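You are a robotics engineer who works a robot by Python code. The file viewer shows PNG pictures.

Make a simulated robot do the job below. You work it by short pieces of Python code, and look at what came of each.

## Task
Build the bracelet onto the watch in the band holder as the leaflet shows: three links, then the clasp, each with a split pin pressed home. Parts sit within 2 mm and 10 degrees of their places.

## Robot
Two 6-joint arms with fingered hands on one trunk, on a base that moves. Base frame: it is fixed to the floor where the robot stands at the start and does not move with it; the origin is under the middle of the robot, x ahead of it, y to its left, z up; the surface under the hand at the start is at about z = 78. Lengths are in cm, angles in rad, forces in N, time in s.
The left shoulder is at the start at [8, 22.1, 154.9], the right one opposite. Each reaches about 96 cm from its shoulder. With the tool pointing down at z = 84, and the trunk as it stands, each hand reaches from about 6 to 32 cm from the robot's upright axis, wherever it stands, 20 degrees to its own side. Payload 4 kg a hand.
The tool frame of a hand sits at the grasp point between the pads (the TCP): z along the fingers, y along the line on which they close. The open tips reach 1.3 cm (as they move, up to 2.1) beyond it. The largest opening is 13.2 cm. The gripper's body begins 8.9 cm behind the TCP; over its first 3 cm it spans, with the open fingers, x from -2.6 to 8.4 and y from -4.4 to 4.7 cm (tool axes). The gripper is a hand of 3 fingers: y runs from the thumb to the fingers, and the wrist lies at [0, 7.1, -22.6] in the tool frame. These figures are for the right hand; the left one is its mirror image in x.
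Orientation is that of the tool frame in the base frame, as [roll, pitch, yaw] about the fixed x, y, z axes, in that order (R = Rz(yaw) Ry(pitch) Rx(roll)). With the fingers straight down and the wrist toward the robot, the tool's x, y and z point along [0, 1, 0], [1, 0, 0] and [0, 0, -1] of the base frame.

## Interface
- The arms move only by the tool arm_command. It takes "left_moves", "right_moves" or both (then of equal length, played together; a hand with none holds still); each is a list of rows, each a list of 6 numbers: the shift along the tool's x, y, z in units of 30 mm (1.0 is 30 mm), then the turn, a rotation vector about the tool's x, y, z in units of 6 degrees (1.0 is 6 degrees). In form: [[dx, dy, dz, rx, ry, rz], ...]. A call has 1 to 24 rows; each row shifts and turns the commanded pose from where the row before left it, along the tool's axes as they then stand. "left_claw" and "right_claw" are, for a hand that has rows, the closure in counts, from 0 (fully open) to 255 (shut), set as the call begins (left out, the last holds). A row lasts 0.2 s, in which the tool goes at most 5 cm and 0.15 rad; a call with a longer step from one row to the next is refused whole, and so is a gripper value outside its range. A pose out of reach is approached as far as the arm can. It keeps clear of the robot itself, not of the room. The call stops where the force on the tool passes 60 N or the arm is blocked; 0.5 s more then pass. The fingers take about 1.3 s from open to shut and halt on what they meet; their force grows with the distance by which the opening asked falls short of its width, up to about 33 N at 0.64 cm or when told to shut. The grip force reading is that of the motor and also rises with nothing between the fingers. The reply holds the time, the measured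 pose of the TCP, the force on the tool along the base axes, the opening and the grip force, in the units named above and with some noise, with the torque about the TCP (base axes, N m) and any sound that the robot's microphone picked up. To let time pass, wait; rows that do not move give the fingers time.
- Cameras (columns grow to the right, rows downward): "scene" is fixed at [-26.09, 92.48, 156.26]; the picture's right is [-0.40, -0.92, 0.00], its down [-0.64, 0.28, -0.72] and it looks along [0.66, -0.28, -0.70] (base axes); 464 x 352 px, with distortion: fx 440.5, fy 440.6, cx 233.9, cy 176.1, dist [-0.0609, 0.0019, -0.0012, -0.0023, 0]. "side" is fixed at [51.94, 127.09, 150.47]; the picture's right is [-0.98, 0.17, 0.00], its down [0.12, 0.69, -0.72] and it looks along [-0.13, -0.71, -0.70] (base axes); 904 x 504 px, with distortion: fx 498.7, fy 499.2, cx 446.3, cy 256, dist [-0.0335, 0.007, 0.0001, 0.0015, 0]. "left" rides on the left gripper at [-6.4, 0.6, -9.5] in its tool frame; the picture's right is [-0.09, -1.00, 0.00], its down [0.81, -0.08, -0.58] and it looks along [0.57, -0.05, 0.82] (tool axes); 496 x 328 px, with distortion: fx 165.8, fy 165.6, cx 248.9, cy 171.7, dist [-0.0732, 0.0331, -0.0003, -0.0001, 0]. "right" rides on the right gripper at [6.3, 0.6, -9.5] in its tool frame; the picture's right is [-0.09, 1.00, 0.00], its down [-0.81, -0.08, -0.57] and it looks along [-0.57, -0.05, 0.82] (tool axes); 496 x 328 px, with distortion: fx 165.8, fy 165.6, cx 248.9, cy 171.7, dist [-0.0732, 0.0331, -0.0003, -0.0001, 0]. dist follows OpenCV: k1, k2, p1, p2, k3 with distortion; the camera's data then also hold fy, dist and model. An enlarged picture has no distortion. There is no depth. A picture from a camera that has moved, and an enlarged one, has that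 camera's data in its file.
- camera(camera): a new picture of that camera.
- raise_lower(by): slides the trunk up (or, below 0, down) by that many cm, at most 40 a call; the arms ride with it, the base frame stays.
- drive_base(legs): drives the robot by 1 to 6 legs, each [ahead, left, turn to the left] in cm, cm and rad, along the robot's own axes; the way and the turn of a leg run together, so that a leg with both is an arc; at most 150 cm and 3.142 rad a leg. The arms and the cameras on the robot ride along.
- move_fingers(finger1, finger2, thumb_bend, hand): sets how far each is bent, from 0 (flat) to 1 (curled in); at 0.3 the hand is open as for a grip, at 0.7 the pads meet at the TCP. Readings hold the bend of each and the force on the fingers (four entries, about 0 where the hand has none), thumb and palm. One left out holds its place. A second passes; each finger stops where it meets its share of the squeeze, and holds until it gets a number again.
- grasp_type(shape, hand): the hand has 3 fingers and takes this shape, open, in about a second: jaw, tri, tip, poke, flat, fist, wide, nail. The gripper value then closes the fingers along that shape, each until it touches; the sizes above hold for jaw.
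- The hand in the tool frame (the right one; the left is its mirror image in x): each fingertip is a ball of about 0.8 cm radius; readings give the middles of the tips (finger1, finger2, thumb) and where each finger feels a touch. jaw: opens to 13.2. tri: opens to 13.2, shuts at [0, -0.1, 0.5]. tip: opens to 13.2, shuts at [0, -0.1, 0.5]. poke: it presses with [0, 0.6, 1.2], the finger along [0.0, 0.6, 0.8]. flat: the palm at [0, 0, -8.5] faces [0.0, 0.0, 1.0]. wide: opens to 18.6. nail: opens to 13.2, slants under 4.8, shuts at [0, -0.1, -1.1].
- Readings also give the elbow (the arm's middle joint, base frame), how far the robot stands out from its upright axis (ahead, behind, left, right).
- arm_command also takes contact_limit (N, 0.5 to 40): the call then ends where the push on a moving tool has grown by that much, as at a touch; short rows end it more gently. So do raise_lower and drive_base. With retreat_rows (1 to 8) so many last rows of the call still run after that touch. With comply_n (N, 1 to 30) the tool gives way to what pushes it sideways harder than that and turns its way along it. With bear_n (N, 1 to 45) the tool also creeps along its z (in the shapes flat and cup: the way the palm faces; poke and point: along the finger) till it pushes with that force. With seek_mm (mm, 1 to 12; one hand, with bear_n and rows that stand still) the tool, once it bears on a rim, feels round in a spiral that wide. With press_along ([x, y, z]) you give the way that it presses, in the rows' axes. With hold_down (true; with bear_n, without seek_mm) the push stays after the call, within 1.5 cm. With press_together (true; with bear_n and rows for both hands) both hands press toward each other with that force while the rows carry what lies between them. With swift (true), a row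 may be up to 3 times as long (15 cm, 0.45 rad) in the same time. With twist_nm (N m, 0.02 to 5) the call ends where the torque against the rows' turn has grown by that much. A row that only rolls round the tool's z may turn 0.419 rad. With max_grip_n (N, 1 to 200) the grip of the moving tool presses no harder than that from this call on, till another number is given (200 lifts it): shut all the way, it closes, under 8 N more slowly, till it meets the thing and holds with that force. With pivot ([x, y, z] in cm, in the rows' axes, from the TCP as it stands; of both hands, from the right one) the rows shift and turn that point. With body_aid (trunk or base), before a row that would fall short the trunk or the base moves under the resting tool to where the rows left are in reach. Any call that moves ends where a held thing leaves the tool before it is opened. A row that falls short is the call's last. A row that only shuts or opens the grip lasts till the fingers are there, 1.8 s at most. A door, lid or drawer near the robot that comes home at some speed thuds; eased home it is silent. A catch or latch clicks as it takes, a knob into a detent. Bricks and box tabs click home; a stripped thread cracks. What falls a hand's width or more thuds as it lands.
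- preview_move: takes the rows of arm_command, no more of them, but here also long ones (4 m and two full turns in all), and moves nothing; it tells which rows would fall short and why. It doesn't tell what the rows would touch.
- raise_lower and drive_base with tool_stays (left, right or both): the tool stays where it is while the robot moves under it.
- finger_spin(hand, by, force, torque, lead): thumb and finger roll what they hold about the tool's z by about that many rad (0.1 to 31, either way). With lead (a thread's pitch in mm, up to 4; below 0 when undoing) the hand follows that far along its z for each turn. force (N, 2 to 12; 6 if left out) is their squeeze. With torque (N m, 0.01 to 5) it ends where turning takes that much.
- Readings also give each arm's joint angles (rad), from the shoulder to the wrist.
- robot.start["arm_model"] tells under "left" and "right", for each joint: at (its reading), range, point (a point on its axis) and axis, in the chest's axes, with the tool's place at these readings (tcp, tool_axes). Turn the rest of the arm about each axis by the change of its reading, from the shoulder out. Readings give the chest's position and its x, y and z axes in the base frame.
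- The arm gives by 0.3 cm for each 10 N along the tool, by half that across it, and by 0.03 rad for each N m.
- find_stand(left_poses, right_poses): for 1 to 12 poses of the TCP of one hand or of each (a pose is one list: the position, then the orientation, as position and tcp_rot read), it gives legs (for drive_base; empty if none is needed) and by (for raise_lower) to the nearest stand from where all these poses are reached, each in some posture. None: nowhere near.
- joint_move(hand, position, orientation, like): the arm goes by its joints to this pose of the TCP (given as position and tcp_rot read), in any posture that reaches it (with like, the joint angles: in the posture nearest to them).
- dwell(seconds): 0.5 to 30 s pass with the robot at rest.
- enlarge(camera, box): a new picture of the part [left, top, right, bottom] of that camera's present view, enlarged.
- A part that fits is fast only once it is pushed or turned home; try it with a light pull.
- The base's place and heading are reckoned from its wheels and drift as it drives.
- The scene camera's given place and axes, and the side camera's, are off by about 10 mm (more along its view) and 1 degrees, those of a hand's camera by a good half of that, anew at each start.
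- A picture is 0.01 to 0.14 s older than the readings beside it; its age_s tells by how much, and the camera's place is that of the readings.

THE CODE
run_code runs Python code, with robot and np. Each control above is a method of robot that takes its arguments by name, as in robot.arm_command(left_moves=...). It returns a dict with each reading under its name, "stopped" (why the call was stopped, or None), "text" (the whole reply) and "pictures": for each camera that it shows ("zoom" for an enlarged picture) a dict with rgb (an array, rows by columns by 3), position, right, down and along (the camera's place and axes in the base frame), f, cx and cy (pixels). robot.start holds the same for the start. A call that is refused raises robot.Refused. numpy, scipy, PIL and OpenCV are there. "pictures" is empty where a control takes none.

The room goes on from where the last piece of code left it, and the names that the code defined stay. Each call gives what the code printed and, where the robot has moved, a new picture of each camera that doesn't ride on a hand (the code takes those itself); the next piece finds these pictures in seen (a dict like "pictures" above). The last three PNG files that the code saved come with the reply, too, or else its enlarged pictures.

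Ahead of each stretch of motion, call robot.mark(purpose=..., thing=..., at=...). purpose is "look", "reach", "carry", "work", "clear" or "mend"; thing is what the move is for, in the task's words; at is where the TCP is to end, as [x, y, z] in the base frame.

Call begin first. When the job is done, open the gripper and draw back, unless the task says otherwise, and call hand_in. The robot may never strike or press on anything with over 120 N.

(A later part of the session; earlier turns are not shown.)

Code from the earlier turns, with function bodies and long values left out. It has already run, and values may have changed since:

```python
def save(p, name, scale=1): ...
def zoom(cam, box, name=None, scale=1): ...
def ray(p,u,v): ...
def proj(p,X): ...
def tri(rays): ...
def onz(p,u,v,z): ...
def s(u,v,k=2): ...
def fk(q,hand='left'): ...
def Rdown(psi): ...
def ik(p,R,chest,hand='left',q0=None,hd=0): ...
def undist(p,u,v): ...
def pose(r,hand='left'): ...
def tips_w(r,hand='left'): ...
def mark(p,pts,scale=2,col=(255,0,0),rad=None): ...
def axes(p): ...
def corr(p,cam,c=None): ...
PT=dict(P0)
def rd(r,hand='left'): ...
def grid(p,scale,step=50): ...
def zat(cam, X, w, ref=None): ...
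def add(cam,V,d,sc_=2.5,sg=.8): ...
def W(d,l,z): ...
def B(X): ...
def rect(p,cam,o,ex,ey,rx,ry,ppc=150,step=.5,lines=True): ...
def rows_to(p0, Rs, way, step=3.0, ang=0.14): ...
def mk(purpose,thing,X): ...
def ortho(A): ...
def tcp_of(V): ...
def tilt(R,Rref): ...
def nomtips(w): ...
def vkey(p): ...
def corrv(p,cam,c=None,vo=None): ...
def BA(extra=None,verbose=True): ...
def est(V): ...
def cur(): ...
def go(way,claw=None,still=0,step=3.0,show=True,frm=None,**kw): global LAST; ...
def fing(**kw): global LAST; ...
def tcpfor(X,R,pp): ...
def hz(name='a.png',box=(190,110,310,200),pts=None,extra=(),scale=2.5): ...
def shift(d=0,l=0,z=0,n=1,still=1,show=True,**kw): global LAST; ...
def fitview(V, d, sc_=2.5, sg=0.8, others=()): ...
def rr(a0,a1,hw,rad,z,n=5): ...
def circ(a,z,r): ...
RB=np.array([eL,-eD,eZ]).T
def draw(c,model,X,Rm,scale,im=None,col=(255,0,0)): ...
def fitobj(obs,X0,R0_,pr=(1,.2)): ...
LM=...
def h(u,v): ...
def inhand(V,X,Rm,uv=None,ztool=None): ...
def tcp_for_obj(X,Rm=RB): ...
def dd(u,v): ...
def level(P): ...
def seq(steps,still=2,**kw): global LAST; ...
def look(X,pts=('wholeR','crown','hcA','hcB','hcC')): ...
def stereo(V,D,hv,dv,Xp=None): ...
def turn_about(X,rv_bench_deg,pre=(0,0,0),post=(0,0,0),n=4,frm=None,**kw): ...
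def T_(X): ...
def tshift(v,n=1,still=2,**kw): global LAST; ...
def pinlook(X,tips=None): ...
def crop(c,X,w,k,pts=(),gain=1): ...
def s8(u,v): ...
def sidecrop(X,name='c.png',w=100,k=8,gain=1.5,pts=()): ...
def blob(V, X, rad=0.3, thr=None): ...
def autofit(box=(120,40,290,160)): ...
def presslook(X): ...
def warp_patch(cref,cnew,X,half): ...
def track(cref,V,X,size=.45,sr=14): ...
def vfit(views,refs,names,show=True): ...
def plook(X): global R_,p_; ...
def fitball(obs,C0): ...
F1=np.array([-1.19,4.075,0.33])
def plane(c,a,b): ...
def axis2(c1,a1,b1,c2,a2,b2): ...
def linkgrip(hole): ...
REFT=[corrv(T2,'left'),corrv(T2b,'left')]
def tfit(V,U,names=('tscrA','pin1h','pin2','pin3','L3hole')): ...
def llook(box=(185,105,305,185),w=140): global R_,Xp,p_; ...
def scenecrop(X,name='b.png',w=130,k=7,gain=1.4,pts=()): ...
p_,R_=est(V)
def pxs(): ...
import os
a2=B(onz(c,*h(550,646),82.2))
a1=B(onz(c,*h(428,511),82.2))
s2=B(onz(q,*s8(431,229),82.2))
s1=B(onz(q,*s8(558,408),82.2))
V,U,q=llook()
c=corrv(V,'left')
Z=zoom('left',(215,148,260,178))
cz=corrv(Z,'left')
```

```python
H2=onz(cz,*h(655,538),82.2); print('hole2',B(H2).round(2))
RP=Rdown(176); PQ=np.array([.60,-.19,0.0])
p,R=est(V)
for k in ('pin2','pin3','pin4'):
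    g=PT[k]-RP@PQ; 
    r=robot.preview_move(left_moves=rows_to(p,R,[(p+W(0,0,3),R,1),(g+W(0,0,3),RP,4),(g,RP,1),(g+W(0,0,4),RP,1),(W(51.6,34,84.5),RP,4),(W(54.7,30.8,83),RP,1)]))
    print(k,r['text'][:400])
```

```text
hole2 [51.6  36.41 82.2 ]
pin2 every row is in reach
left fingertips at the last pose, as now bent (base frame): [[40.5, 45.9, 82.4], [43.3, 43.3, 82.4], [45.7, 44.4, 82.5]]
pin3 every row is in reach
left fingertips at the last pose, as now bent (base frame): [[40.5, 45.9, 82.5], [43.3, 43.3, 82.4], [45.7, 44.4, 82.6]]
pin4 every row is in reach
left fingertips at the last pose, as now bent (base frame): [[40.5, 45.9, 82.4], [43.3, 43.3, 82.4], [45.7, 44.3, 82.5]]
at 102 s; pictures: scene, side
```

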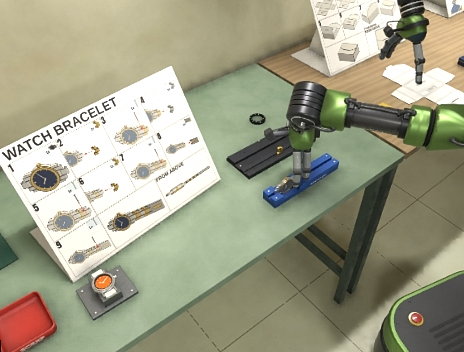

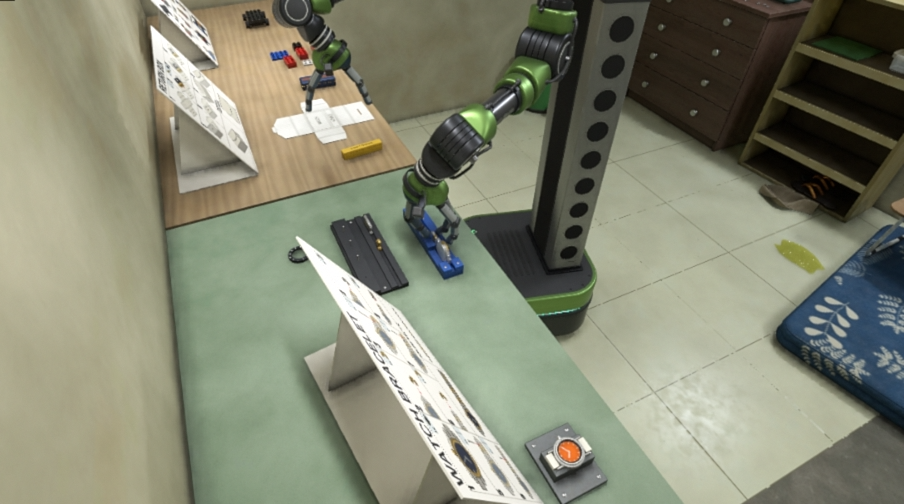

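```python
g=PT['pin2']-RP@PQ; g[2]=81.27
mk('clear','silver link',p+W(0,0,3.2)); 
mk('reach','pin 2',g)
go([(p+W(0,0,.5),R,1),(p+W(0,0,1.6),R,1),(p+W(.7,0,3.3),R,1),(g+W(-1.5,0,3.5),RP,4),(g+W(0,0,1.75),RP,2)],still=2,frm=(p,R))
def tlook(X,box=(205,130,290,186)):
    global p_,R_
    V=zoom('left',box); U=zoom('left',(100,0,496,262)); vfit([U],REFT,['tscrA','pin1h','pin2h','pin3','pin4','L3hole'] if 'pin2h' in PT else ['tscrA','pin1h','pin3','L3hole']); p_,R_=est(V)
    print('tcp',B(p_).round(2),tilt(R_,RP)); save(V,'a.png',2.5); return V,U
V,U=tlook(PT['pin2'])
save(mark(corrv(U,'left'),[PT[k] for k in ('tscrA','pin1h','pin2','pin3','pin4','L3hole','Chole')],2.5),'b.png')
q=sidecrop(PT['pin2']-np.array([0,0,.6]),w=120,gain=1.8)
```

```text
t 104.3 stop None bench [68.08 35.84 83.06] rot [3.141, 0.004, -1.638] F [-0.7, 0.5, -0.3] w 3.88 g 0.1
  tips [[-1.27, 4.06, 0.49], [1.22, 1.16, 0.59], [0.0, -1.23, 0.4]] ff [0.0, 0.1, 0.0, 0.1, 0.0, 0.0] q [0.651, 0.38, 0.0, 1.079, 0.538, -0.963, 2.222]
vfit ['tscrA', 'pin1h', 'pin3'] off [0.159 0.051 0.068] rms 0.13
tcp [68.02 35.85 83.07] [ 0.18 -0.11  0.18]
at 104 s; pictures: scene, side, a.png, b.png, c.png
```

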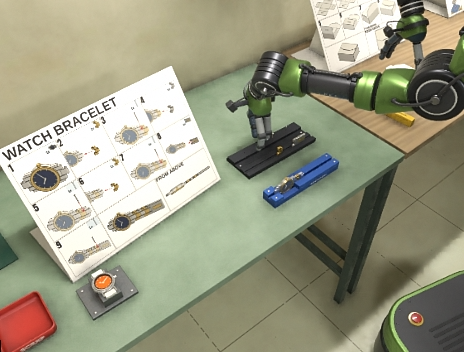

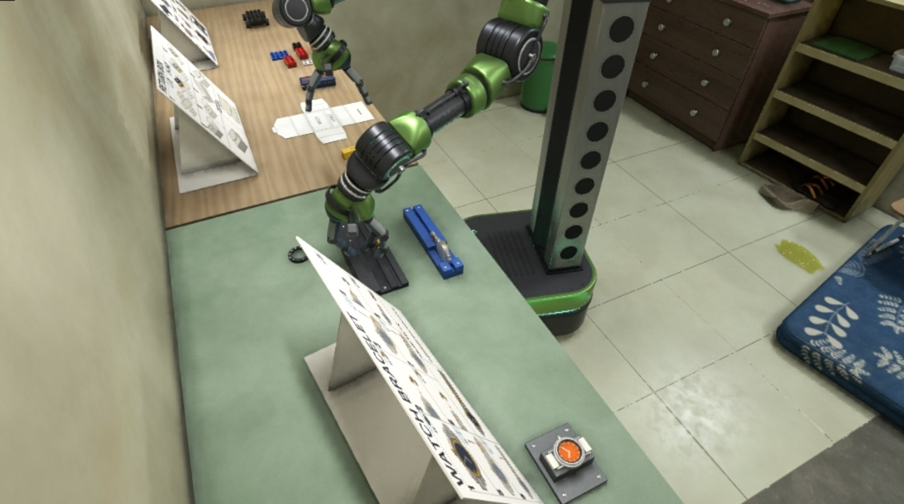

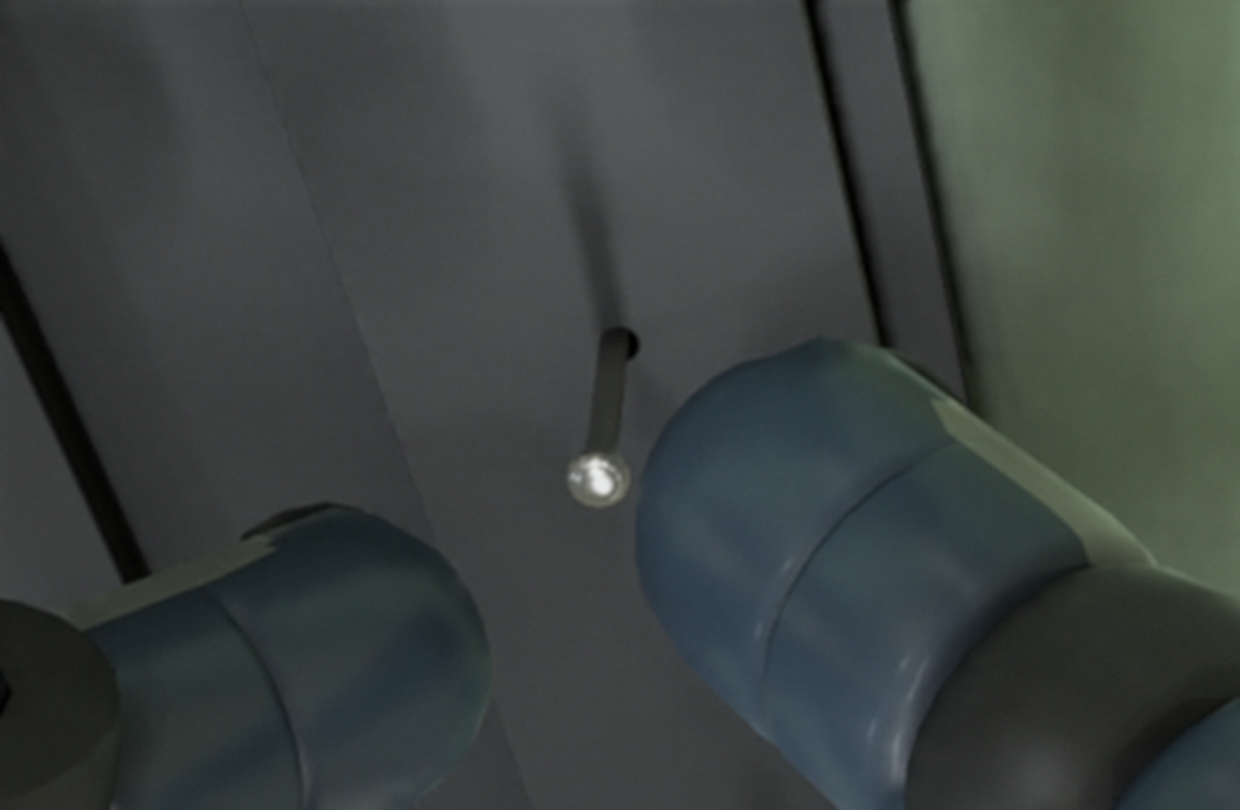

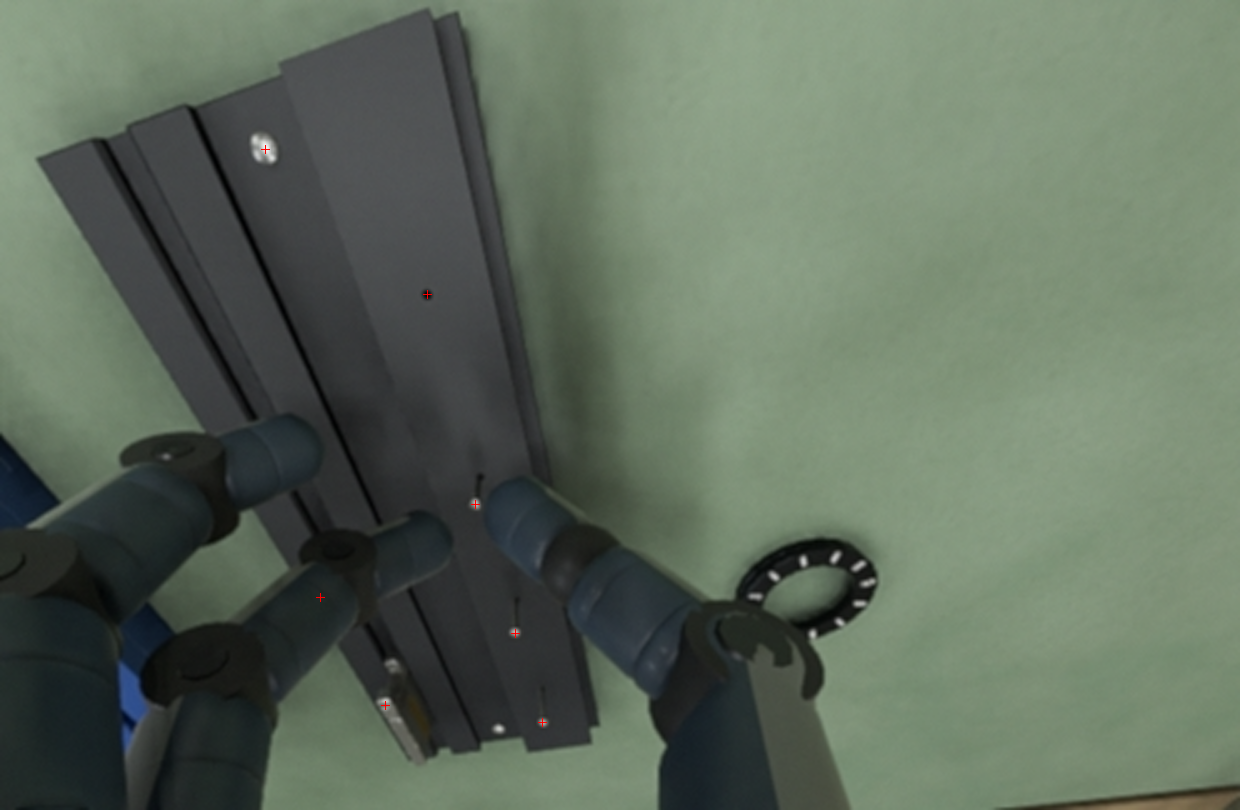

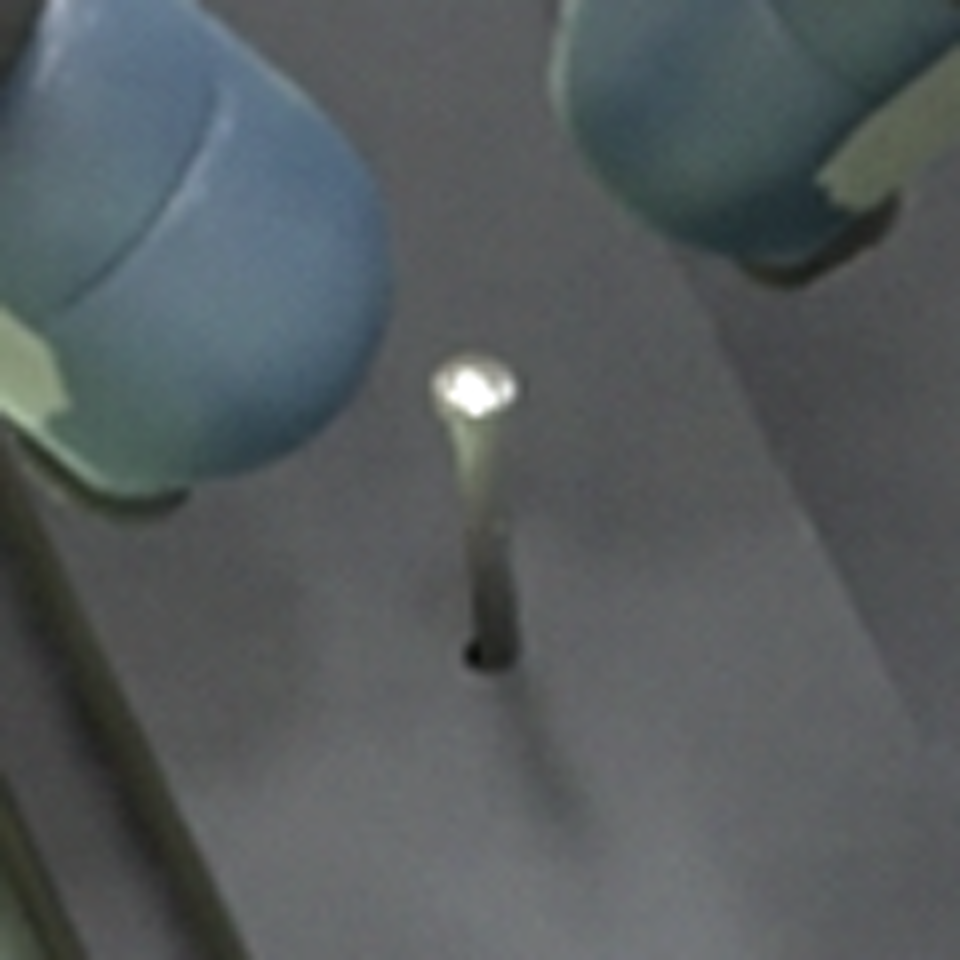

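```python
c=corrv(V,'left')
print('head',B(onz(c,*h(598,479),81.29)).round(2),B(onz(q,*s8(474,387),81.29)).round(2),'hole',B(onz(c,*h(620,343),79.8)).round(2),B(onz(q,*s8(490,654),79.8)).round(2))
qs=scenecrop(PT['pin2']+np.array([0,0,.4]),pts=[PT['pin2']])
balls=[np.array([1.2,1.12,.3]),np.array([0,-1.27,.3]),F1]
save(mark(qs,[p_+R_@b for b in balls],7,rad=.78),'b.png'); save(mark(c,[p_+R_@b for b in balls],2.5,rad=.78),'a.png'); save(mark(q,[p_+R_@b for b in balls],8,rad=.78),'c.png')
```

```text
head [67.97 35.13 81.29] [67.94 35.17 81.29] hole [68.07 35.13 79.8 ] [68.06 35.2  79.8 ]
at 104 s; pictures: b.png, a.png, c.png
```

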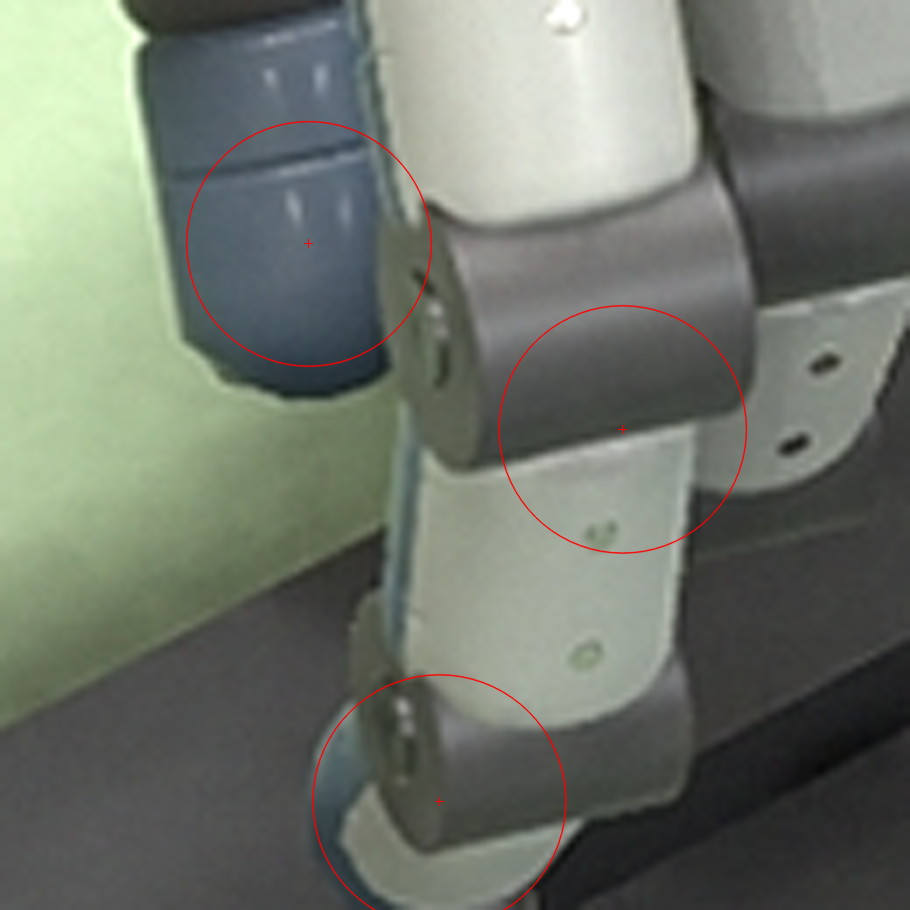

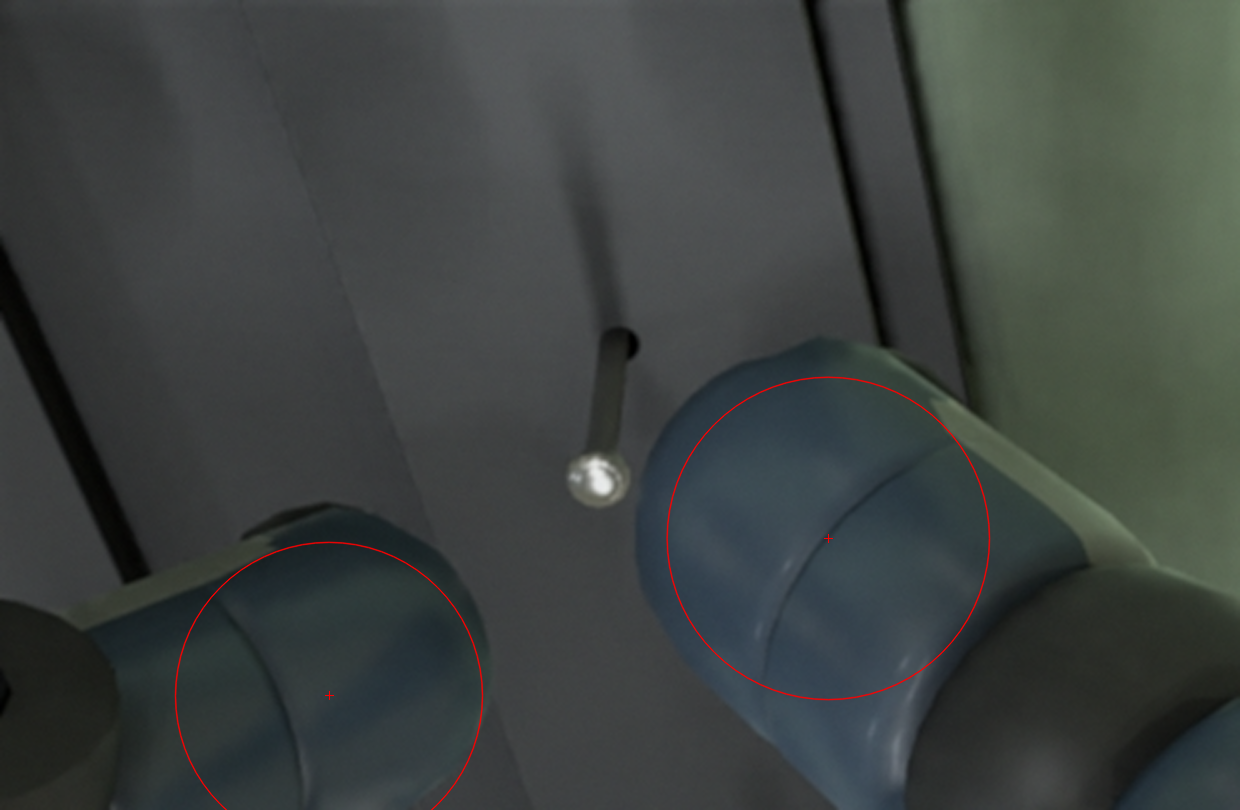

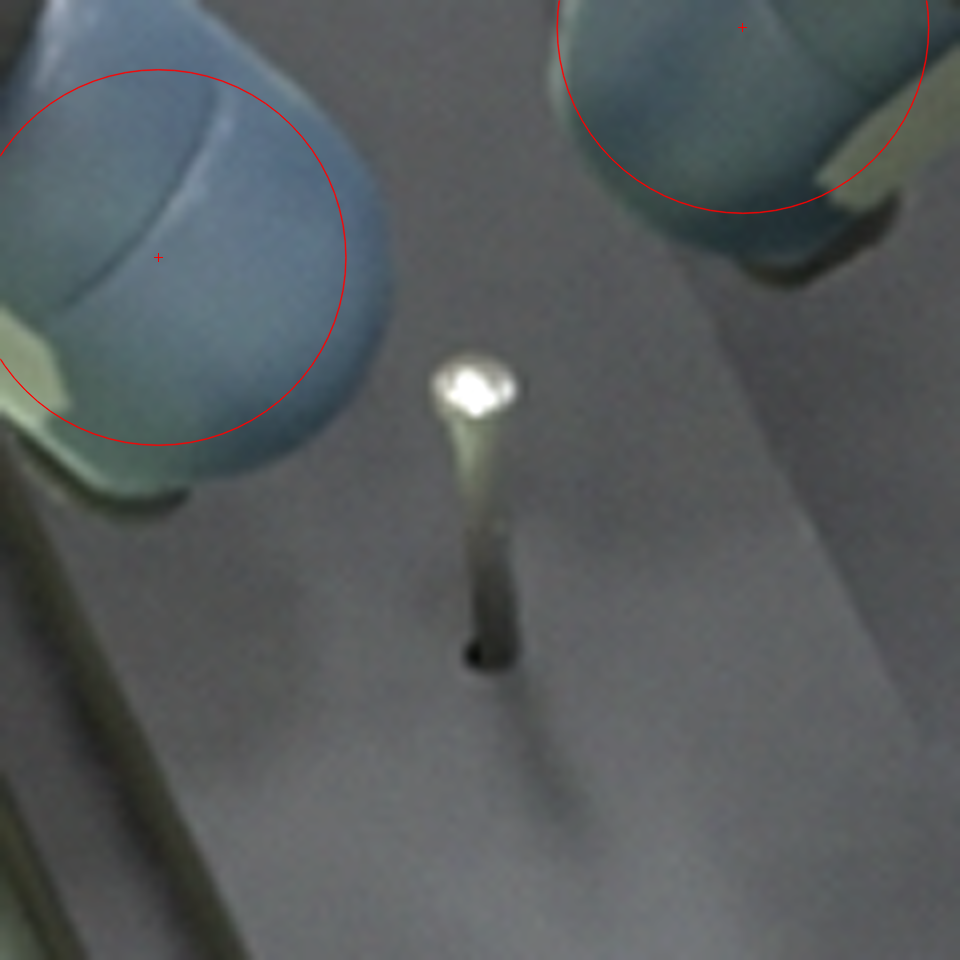

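```python
PT['pin2h']=onz(c,*h(620,343),79.8); PT['pin2']=(PT['pin2']+onz(c,*h(598,479),81.29))/2
REFT.append(corrv(U,'left'))
PQ=np.array([.577,-.10,0.]); pp=PT['pin2']*.75+PT['pin2h']*.25; g=pp-RP@PQ; g[2]=81.27
go([(g+W(0,0,.7),RP,1),(g,RP,2)],still=2,frm=(p_,R_))
V,U=tlook(PT['pin2']); print('pin in tool',T_(pp),'err',B(g-p_).round(2))
c=corrv(V,'left'); save(mark(c,[PT['pin2'],PT['pin2h']],2.5),'a.png')
q=sidecrop(PT['pin2']-np.array([0,0,.6]),w=120,gain=1.8)
```

```text
t 105.4 stop None bench [67.96 35.83 81.24] rot [3.14, 0.003, -1.647] F [0.8, -0.1, 0.1] w 3.88 g 0.0
  tips [[-1.27, 4.06, 0.49], [1.22, 1.16, 0.59], [0.0, -1.23, 0.4]] ff [0.0, 0.1, 0.0, 0.0, 0.0, 0.1] q [0.651, 0.398, 0.0, 0.997, 0.567, -0.916, 2.171]
vfit ['tscrA', 'pin1h', 'pin3'] off [ 0.031 -0.03  -0.031] rms 0.13
tcp [68.02 35.79 81.28] [ 0.17 -0.06 -0.4 ]
pin in tool [ 0.62  -0.179  0.362] err [ 0.06 -0.07 -0.01]
at 105 s; pictures: scene, side, a.png, c.png
```

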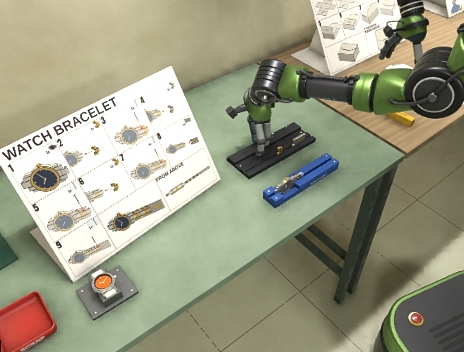

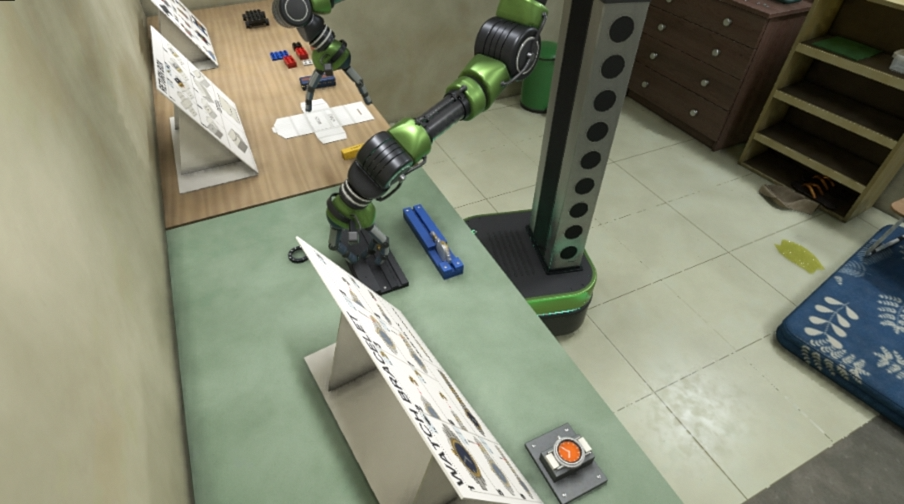

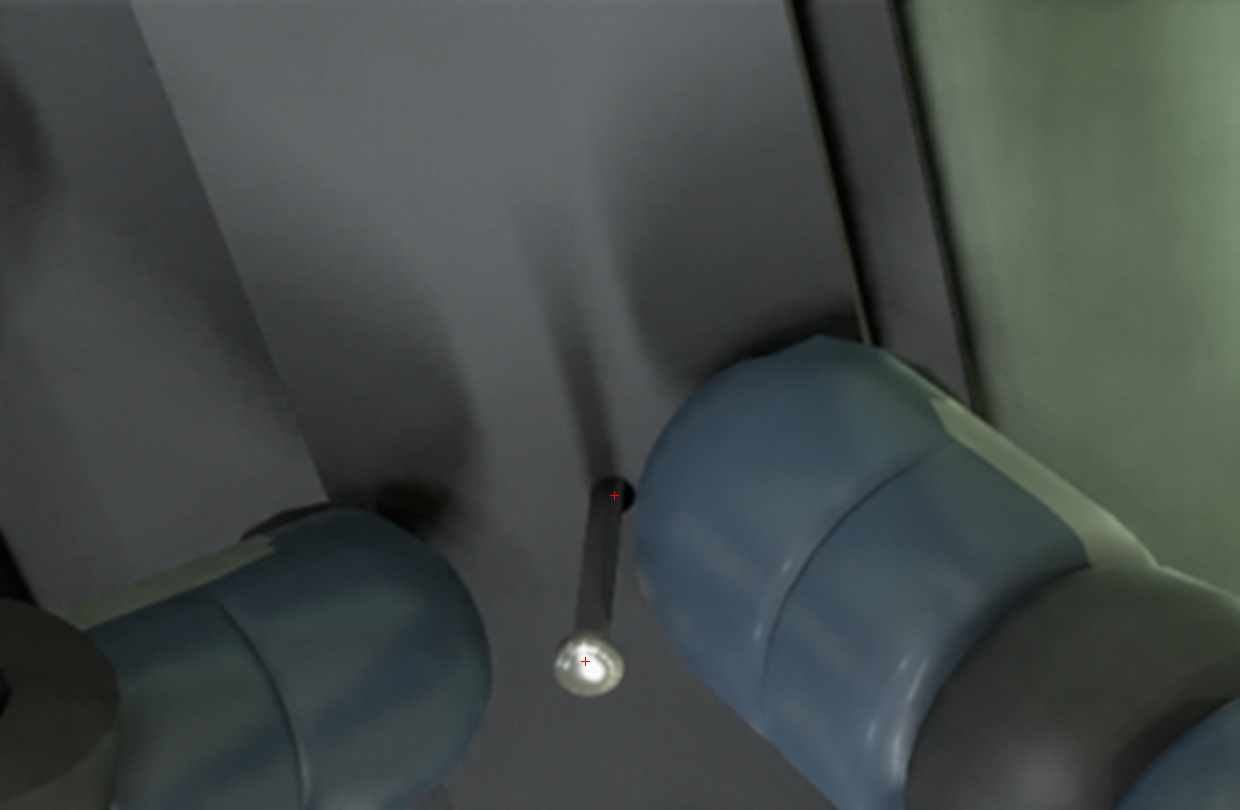

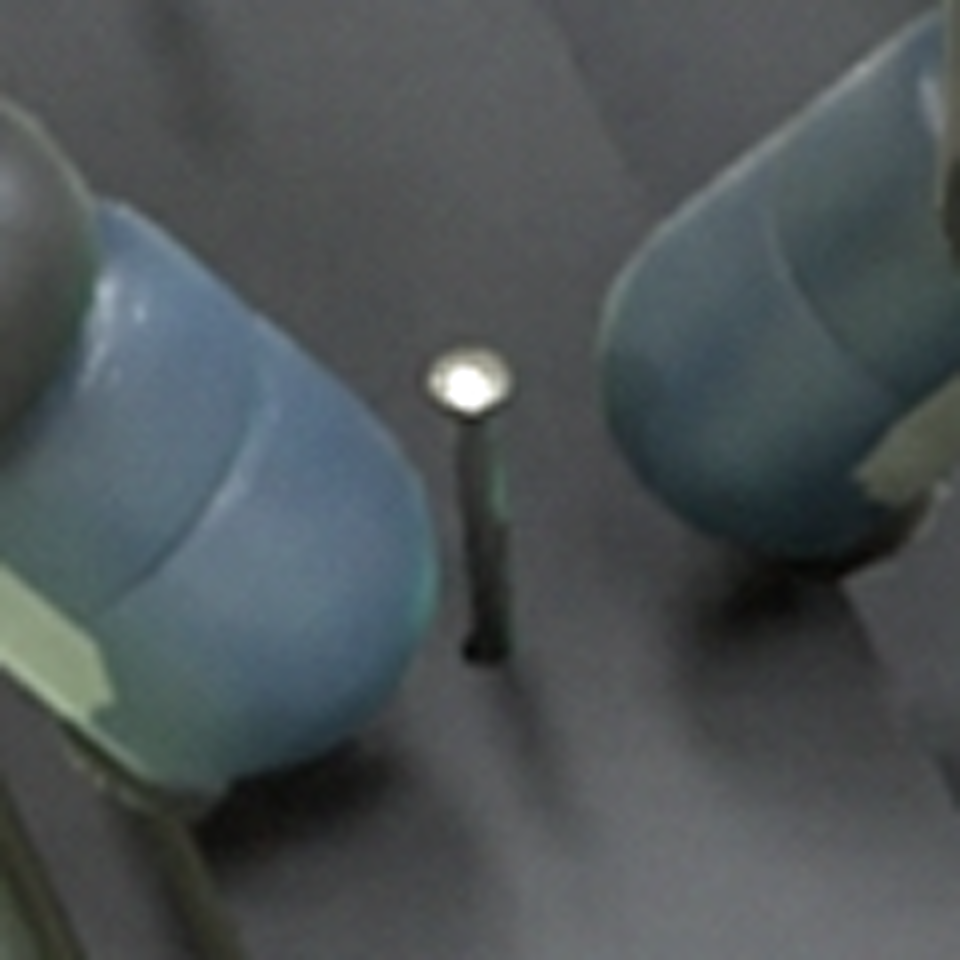

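```python
seq([(.07,-.08,0,2)],still=0)
fing(finger2=.709,thumb_bend=.697)
V,U=tlook(PT['pin2']); print('pin in tool',T_(pp),'err',B(g-p_).round(2))
c=corrv(V,'left'); save(mark(c,[PT['pin2'],PT['pin2h']],2.5),'a.png')
q=sidecrop(PT['pin2']-np.array([0,0,.6]),w=120,gain=1.8)
```

```text
t 106.3 stop None bench [68.03 35.64 81.25] rot [3.141, 0.003, -1.647] F [0.3, 1.0, -0.5] w 3.88 g 0.0
  tips [[-1.27, 4.06, 0.49], [1.22, 1.16, 0.59], [0.0, -1.23, 0.4]] ff [0.0, 0.0, 0.1, 0.0, 0.0, 0.1] q [0.649, 0.398, 0.0, 0.997, 0.567, -0.915, 2.175]
   None []
t 107.1 stop None bench [68.03 35.63 81.25] rot [3.14, 0.003, -1.647] F [1.0, -0.7, 0.3] w 3.79 g 0.1
  tips [[-1.27, 4.06, 0.49], [1.2, 0.77, 0.57], [-0.07, -1.11, 0.39]] ff [0.0, 0.0, 0.1, 0.0, 0.0, 0.0] q [0.649, 0.398, 0.0, 0.997, 0.567, -0.915, 2.175]
  bend [0.5, 0.7, 0.69] []
vfit ['tscrA', 'pin1h', 'pin3'] off [ 0.032 -0.102  0.031] rms 0.13
tcp [68.09 35.65 81.27] [ 0.19  0.01 -0.37]
pin in tool [ 0.52  -0.068  0.354] err [-0.01  0.07 -0.  ]
at 107 s; pictures: scene, side, a.png, c.png
```

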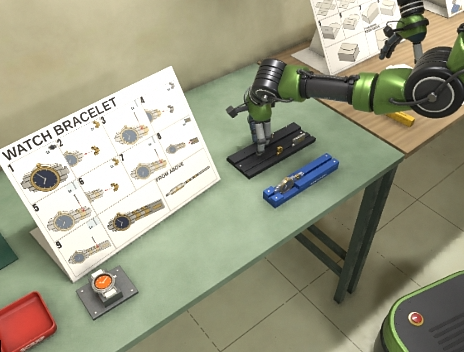

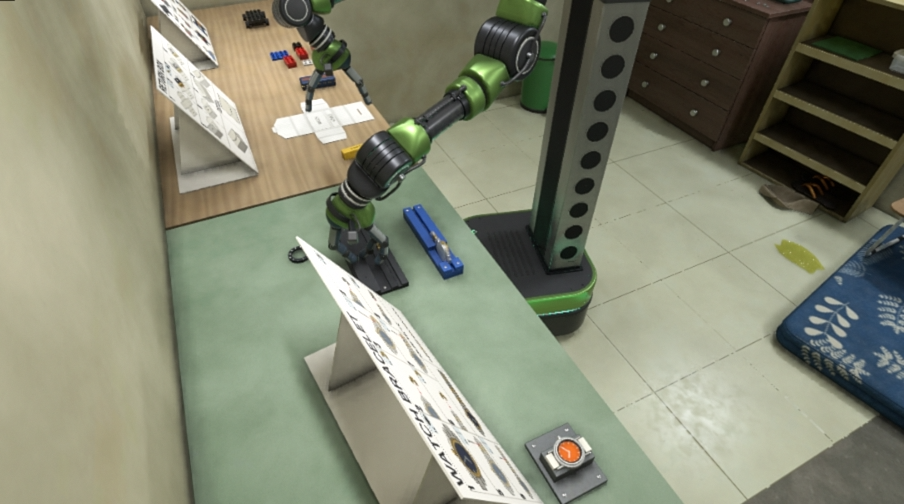

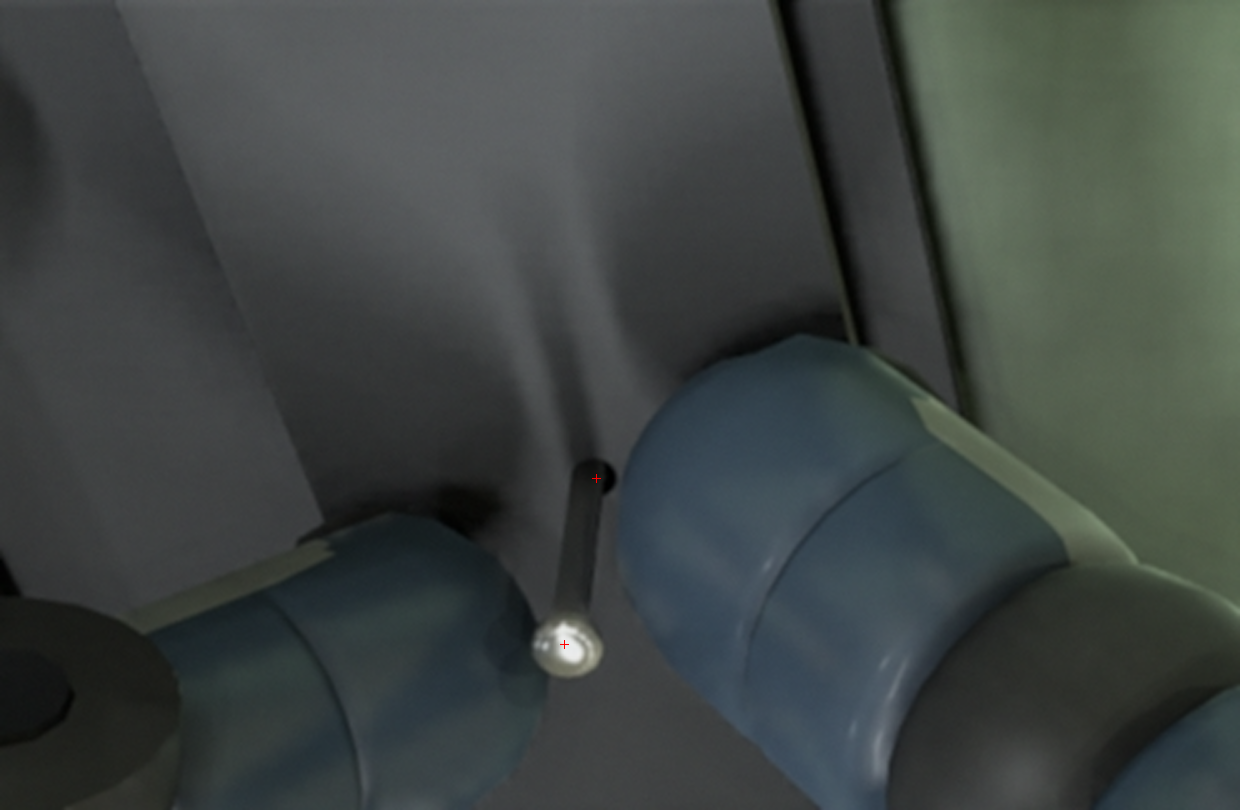

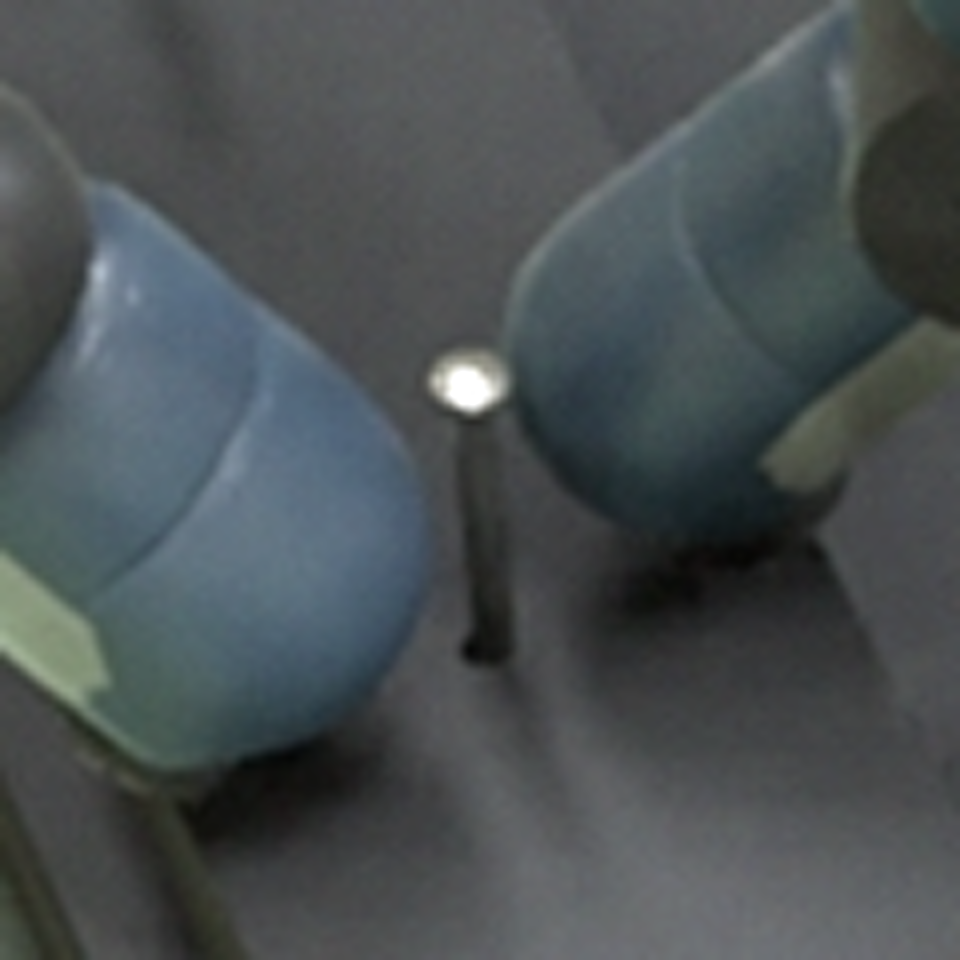

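```python
seq([(0,.045,0,1)],still=0)
fing(finger2=.724,thumb_bend=.711)
V,U=tlook(PT['pin2']); print('old pin place in tool',T_(pp))
c=corrv(V,'left'); save(mark(c,[PT['pin2'],PT['pin2h']],2.5),'a.png')
q=sidecrop(PT['pin2']-np.array([0,0,.6]),w=120,gain=1.8)
```

```text
t 107.4 stop None bench [68.03 35.63 81.24] rot [3.14, 0.003, -1.647] F [0.8, -0.8, 0.2] w 3.79 g 0.0
  tips [[-1.27, 4.06, 0.49], [1.2, 0.77, 0.57], [-0.07, -1.11, 0.39]] ff [0.1, 0.1, 0.1, 0.0, 0.0, 0.0] q [0.649, 0.398, 0.0, 0.997, 0.567, -0.915, 2.175]
   None []
t 108.8 stop None bench [68.02 35.68 81.3 ] rot [3.141, 0.003, -1.647] F [-0.5, -0.4, 0.1] w 3.42 g 1.3
  tips [[-1.27, 4.06, 0.49], [1.22, 0.34, 0.18], [0.0, -0.73, 0.34]] ff [0.0, 1.5, 0.1, 0.1, 1.5, 0.0] q [0.649, 0.398, 0.0, 0.998, 0.565, -0.916, 2.175]
  bend [0.5, 0.72, 0.72] [('left_touch', [None, [0.6, 0.08, 0.22], [0.48, -0.09, 0.2]])]
vfit ['tscrA', 'pin1h', 'pin3'] off [ 0.036 -0.098  0.029] rms 0.13
tcp [68.08 35.71 81.32] [ 0.19 -0.   -0.36]
old pin place in tool [ 0.564 -0.098  0.401]
at 109 s; pictures: scene, side, a.png, c.png
```

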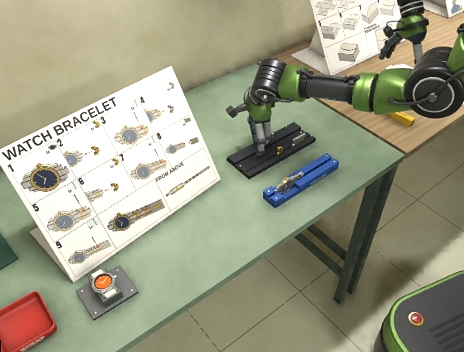

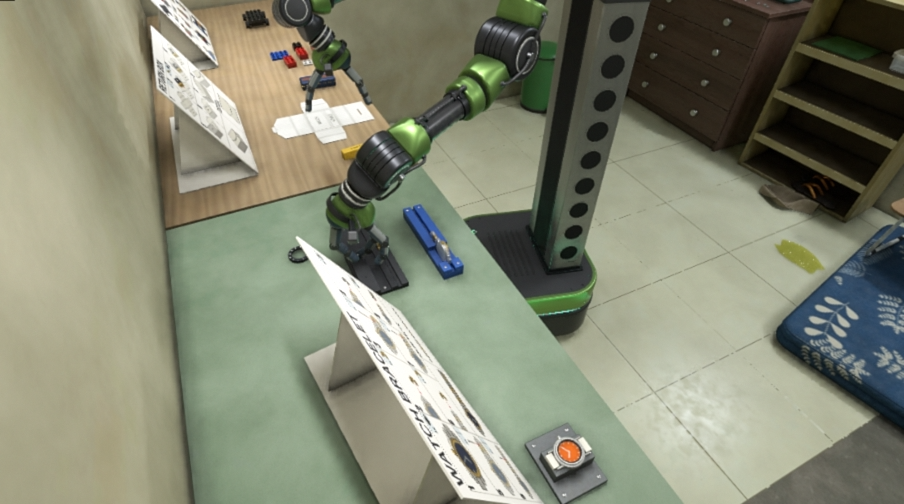

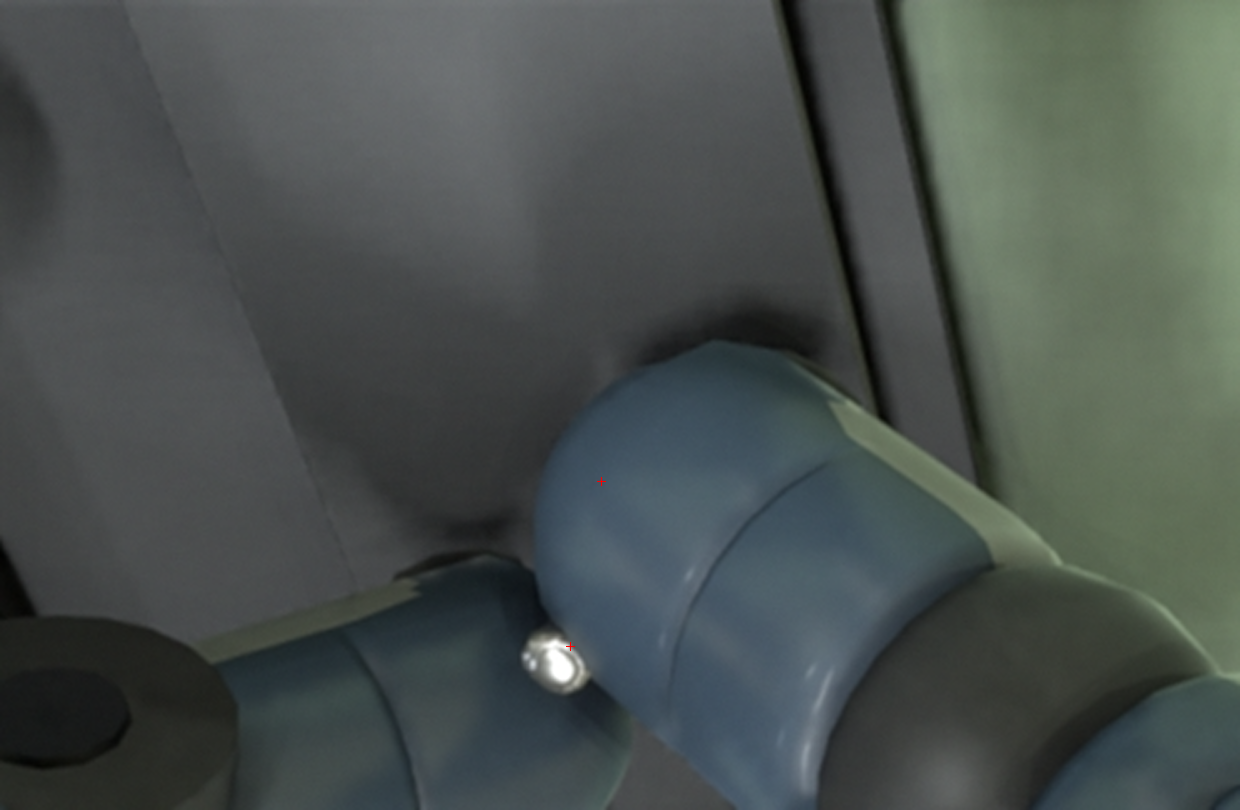

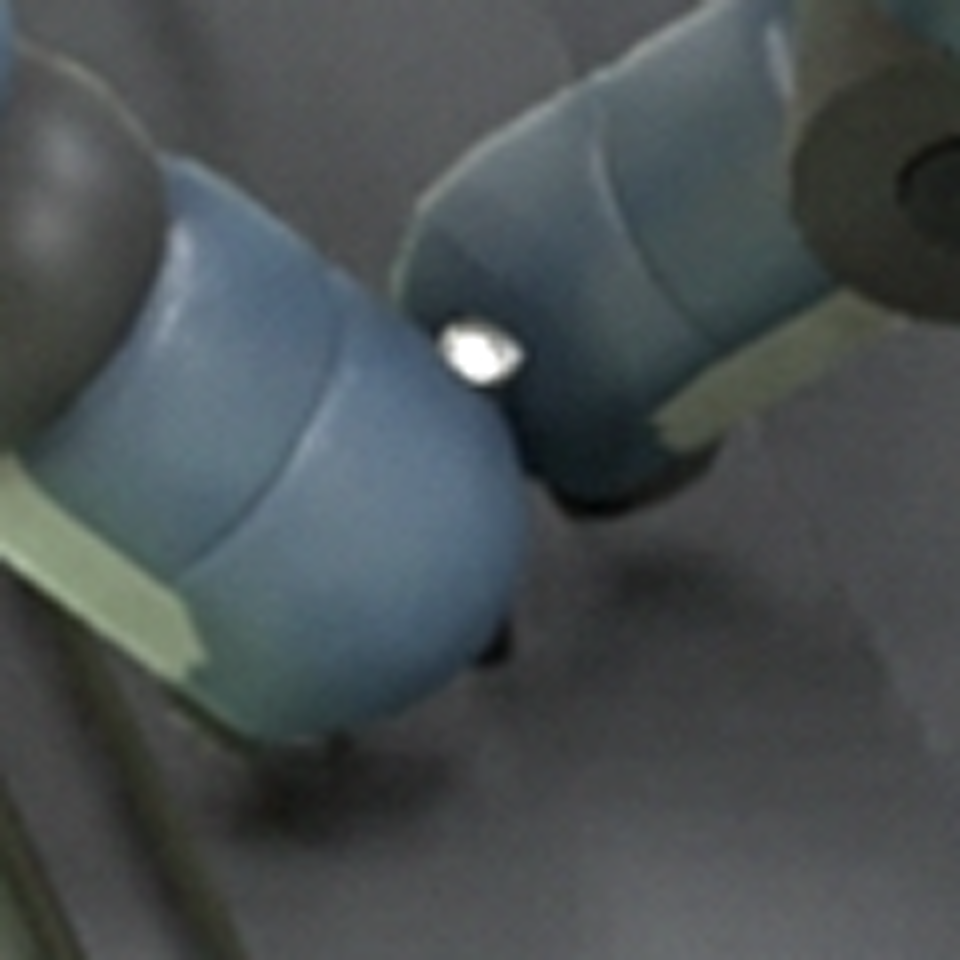

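```python
mk('carry','pin 2',H2+W(0,.6,2))
seq([(0,0,.9,4),(0,0,.9,2)],still=2)
V,U=tlook(PT['pin2'],box=(205,135,290,191)); c=corrv(V,'left')
q=sidecrop(p_+R_@np.array([.55,0,1.0]),w=120,gain=1.8)
qs=scenecrop(p_+R_@np.array([.55,0,1.4]))
```

```text
t 110.9 stop None bench [68.02 35.81 82.91] rot [3.14, 0.003, -1.647] F [0.0, 0.3, -0.4] w 3.46 g 1.1
  tips [[-1.27, 4.06, 0.49], [1.23, 0.4, 0.35], [0.0, -0.73, 0.34]] ff [0.1, 1.2, 0.0, 0.0, 1.3, 0.1] q [0.651, 0.382, 0.0, 1.075, 0.543, -0.969, 2.213]
  meanF bench [-0.24 -0.07 -0.27]
   [None, [0.61, 0.1, 0.25], [0.49, -0.05, 0.29]] []
vfit ['tscrA', 'pin1h', 'pin3', 'pin4'] off [-0.004 -0.055  0.099] rms 0.1
tcp [68.05 35.72 83.05] [ 0.11 -0.   -0.31]
at 111 s; pictures: scene, side, a.png, c.png, b.png
```

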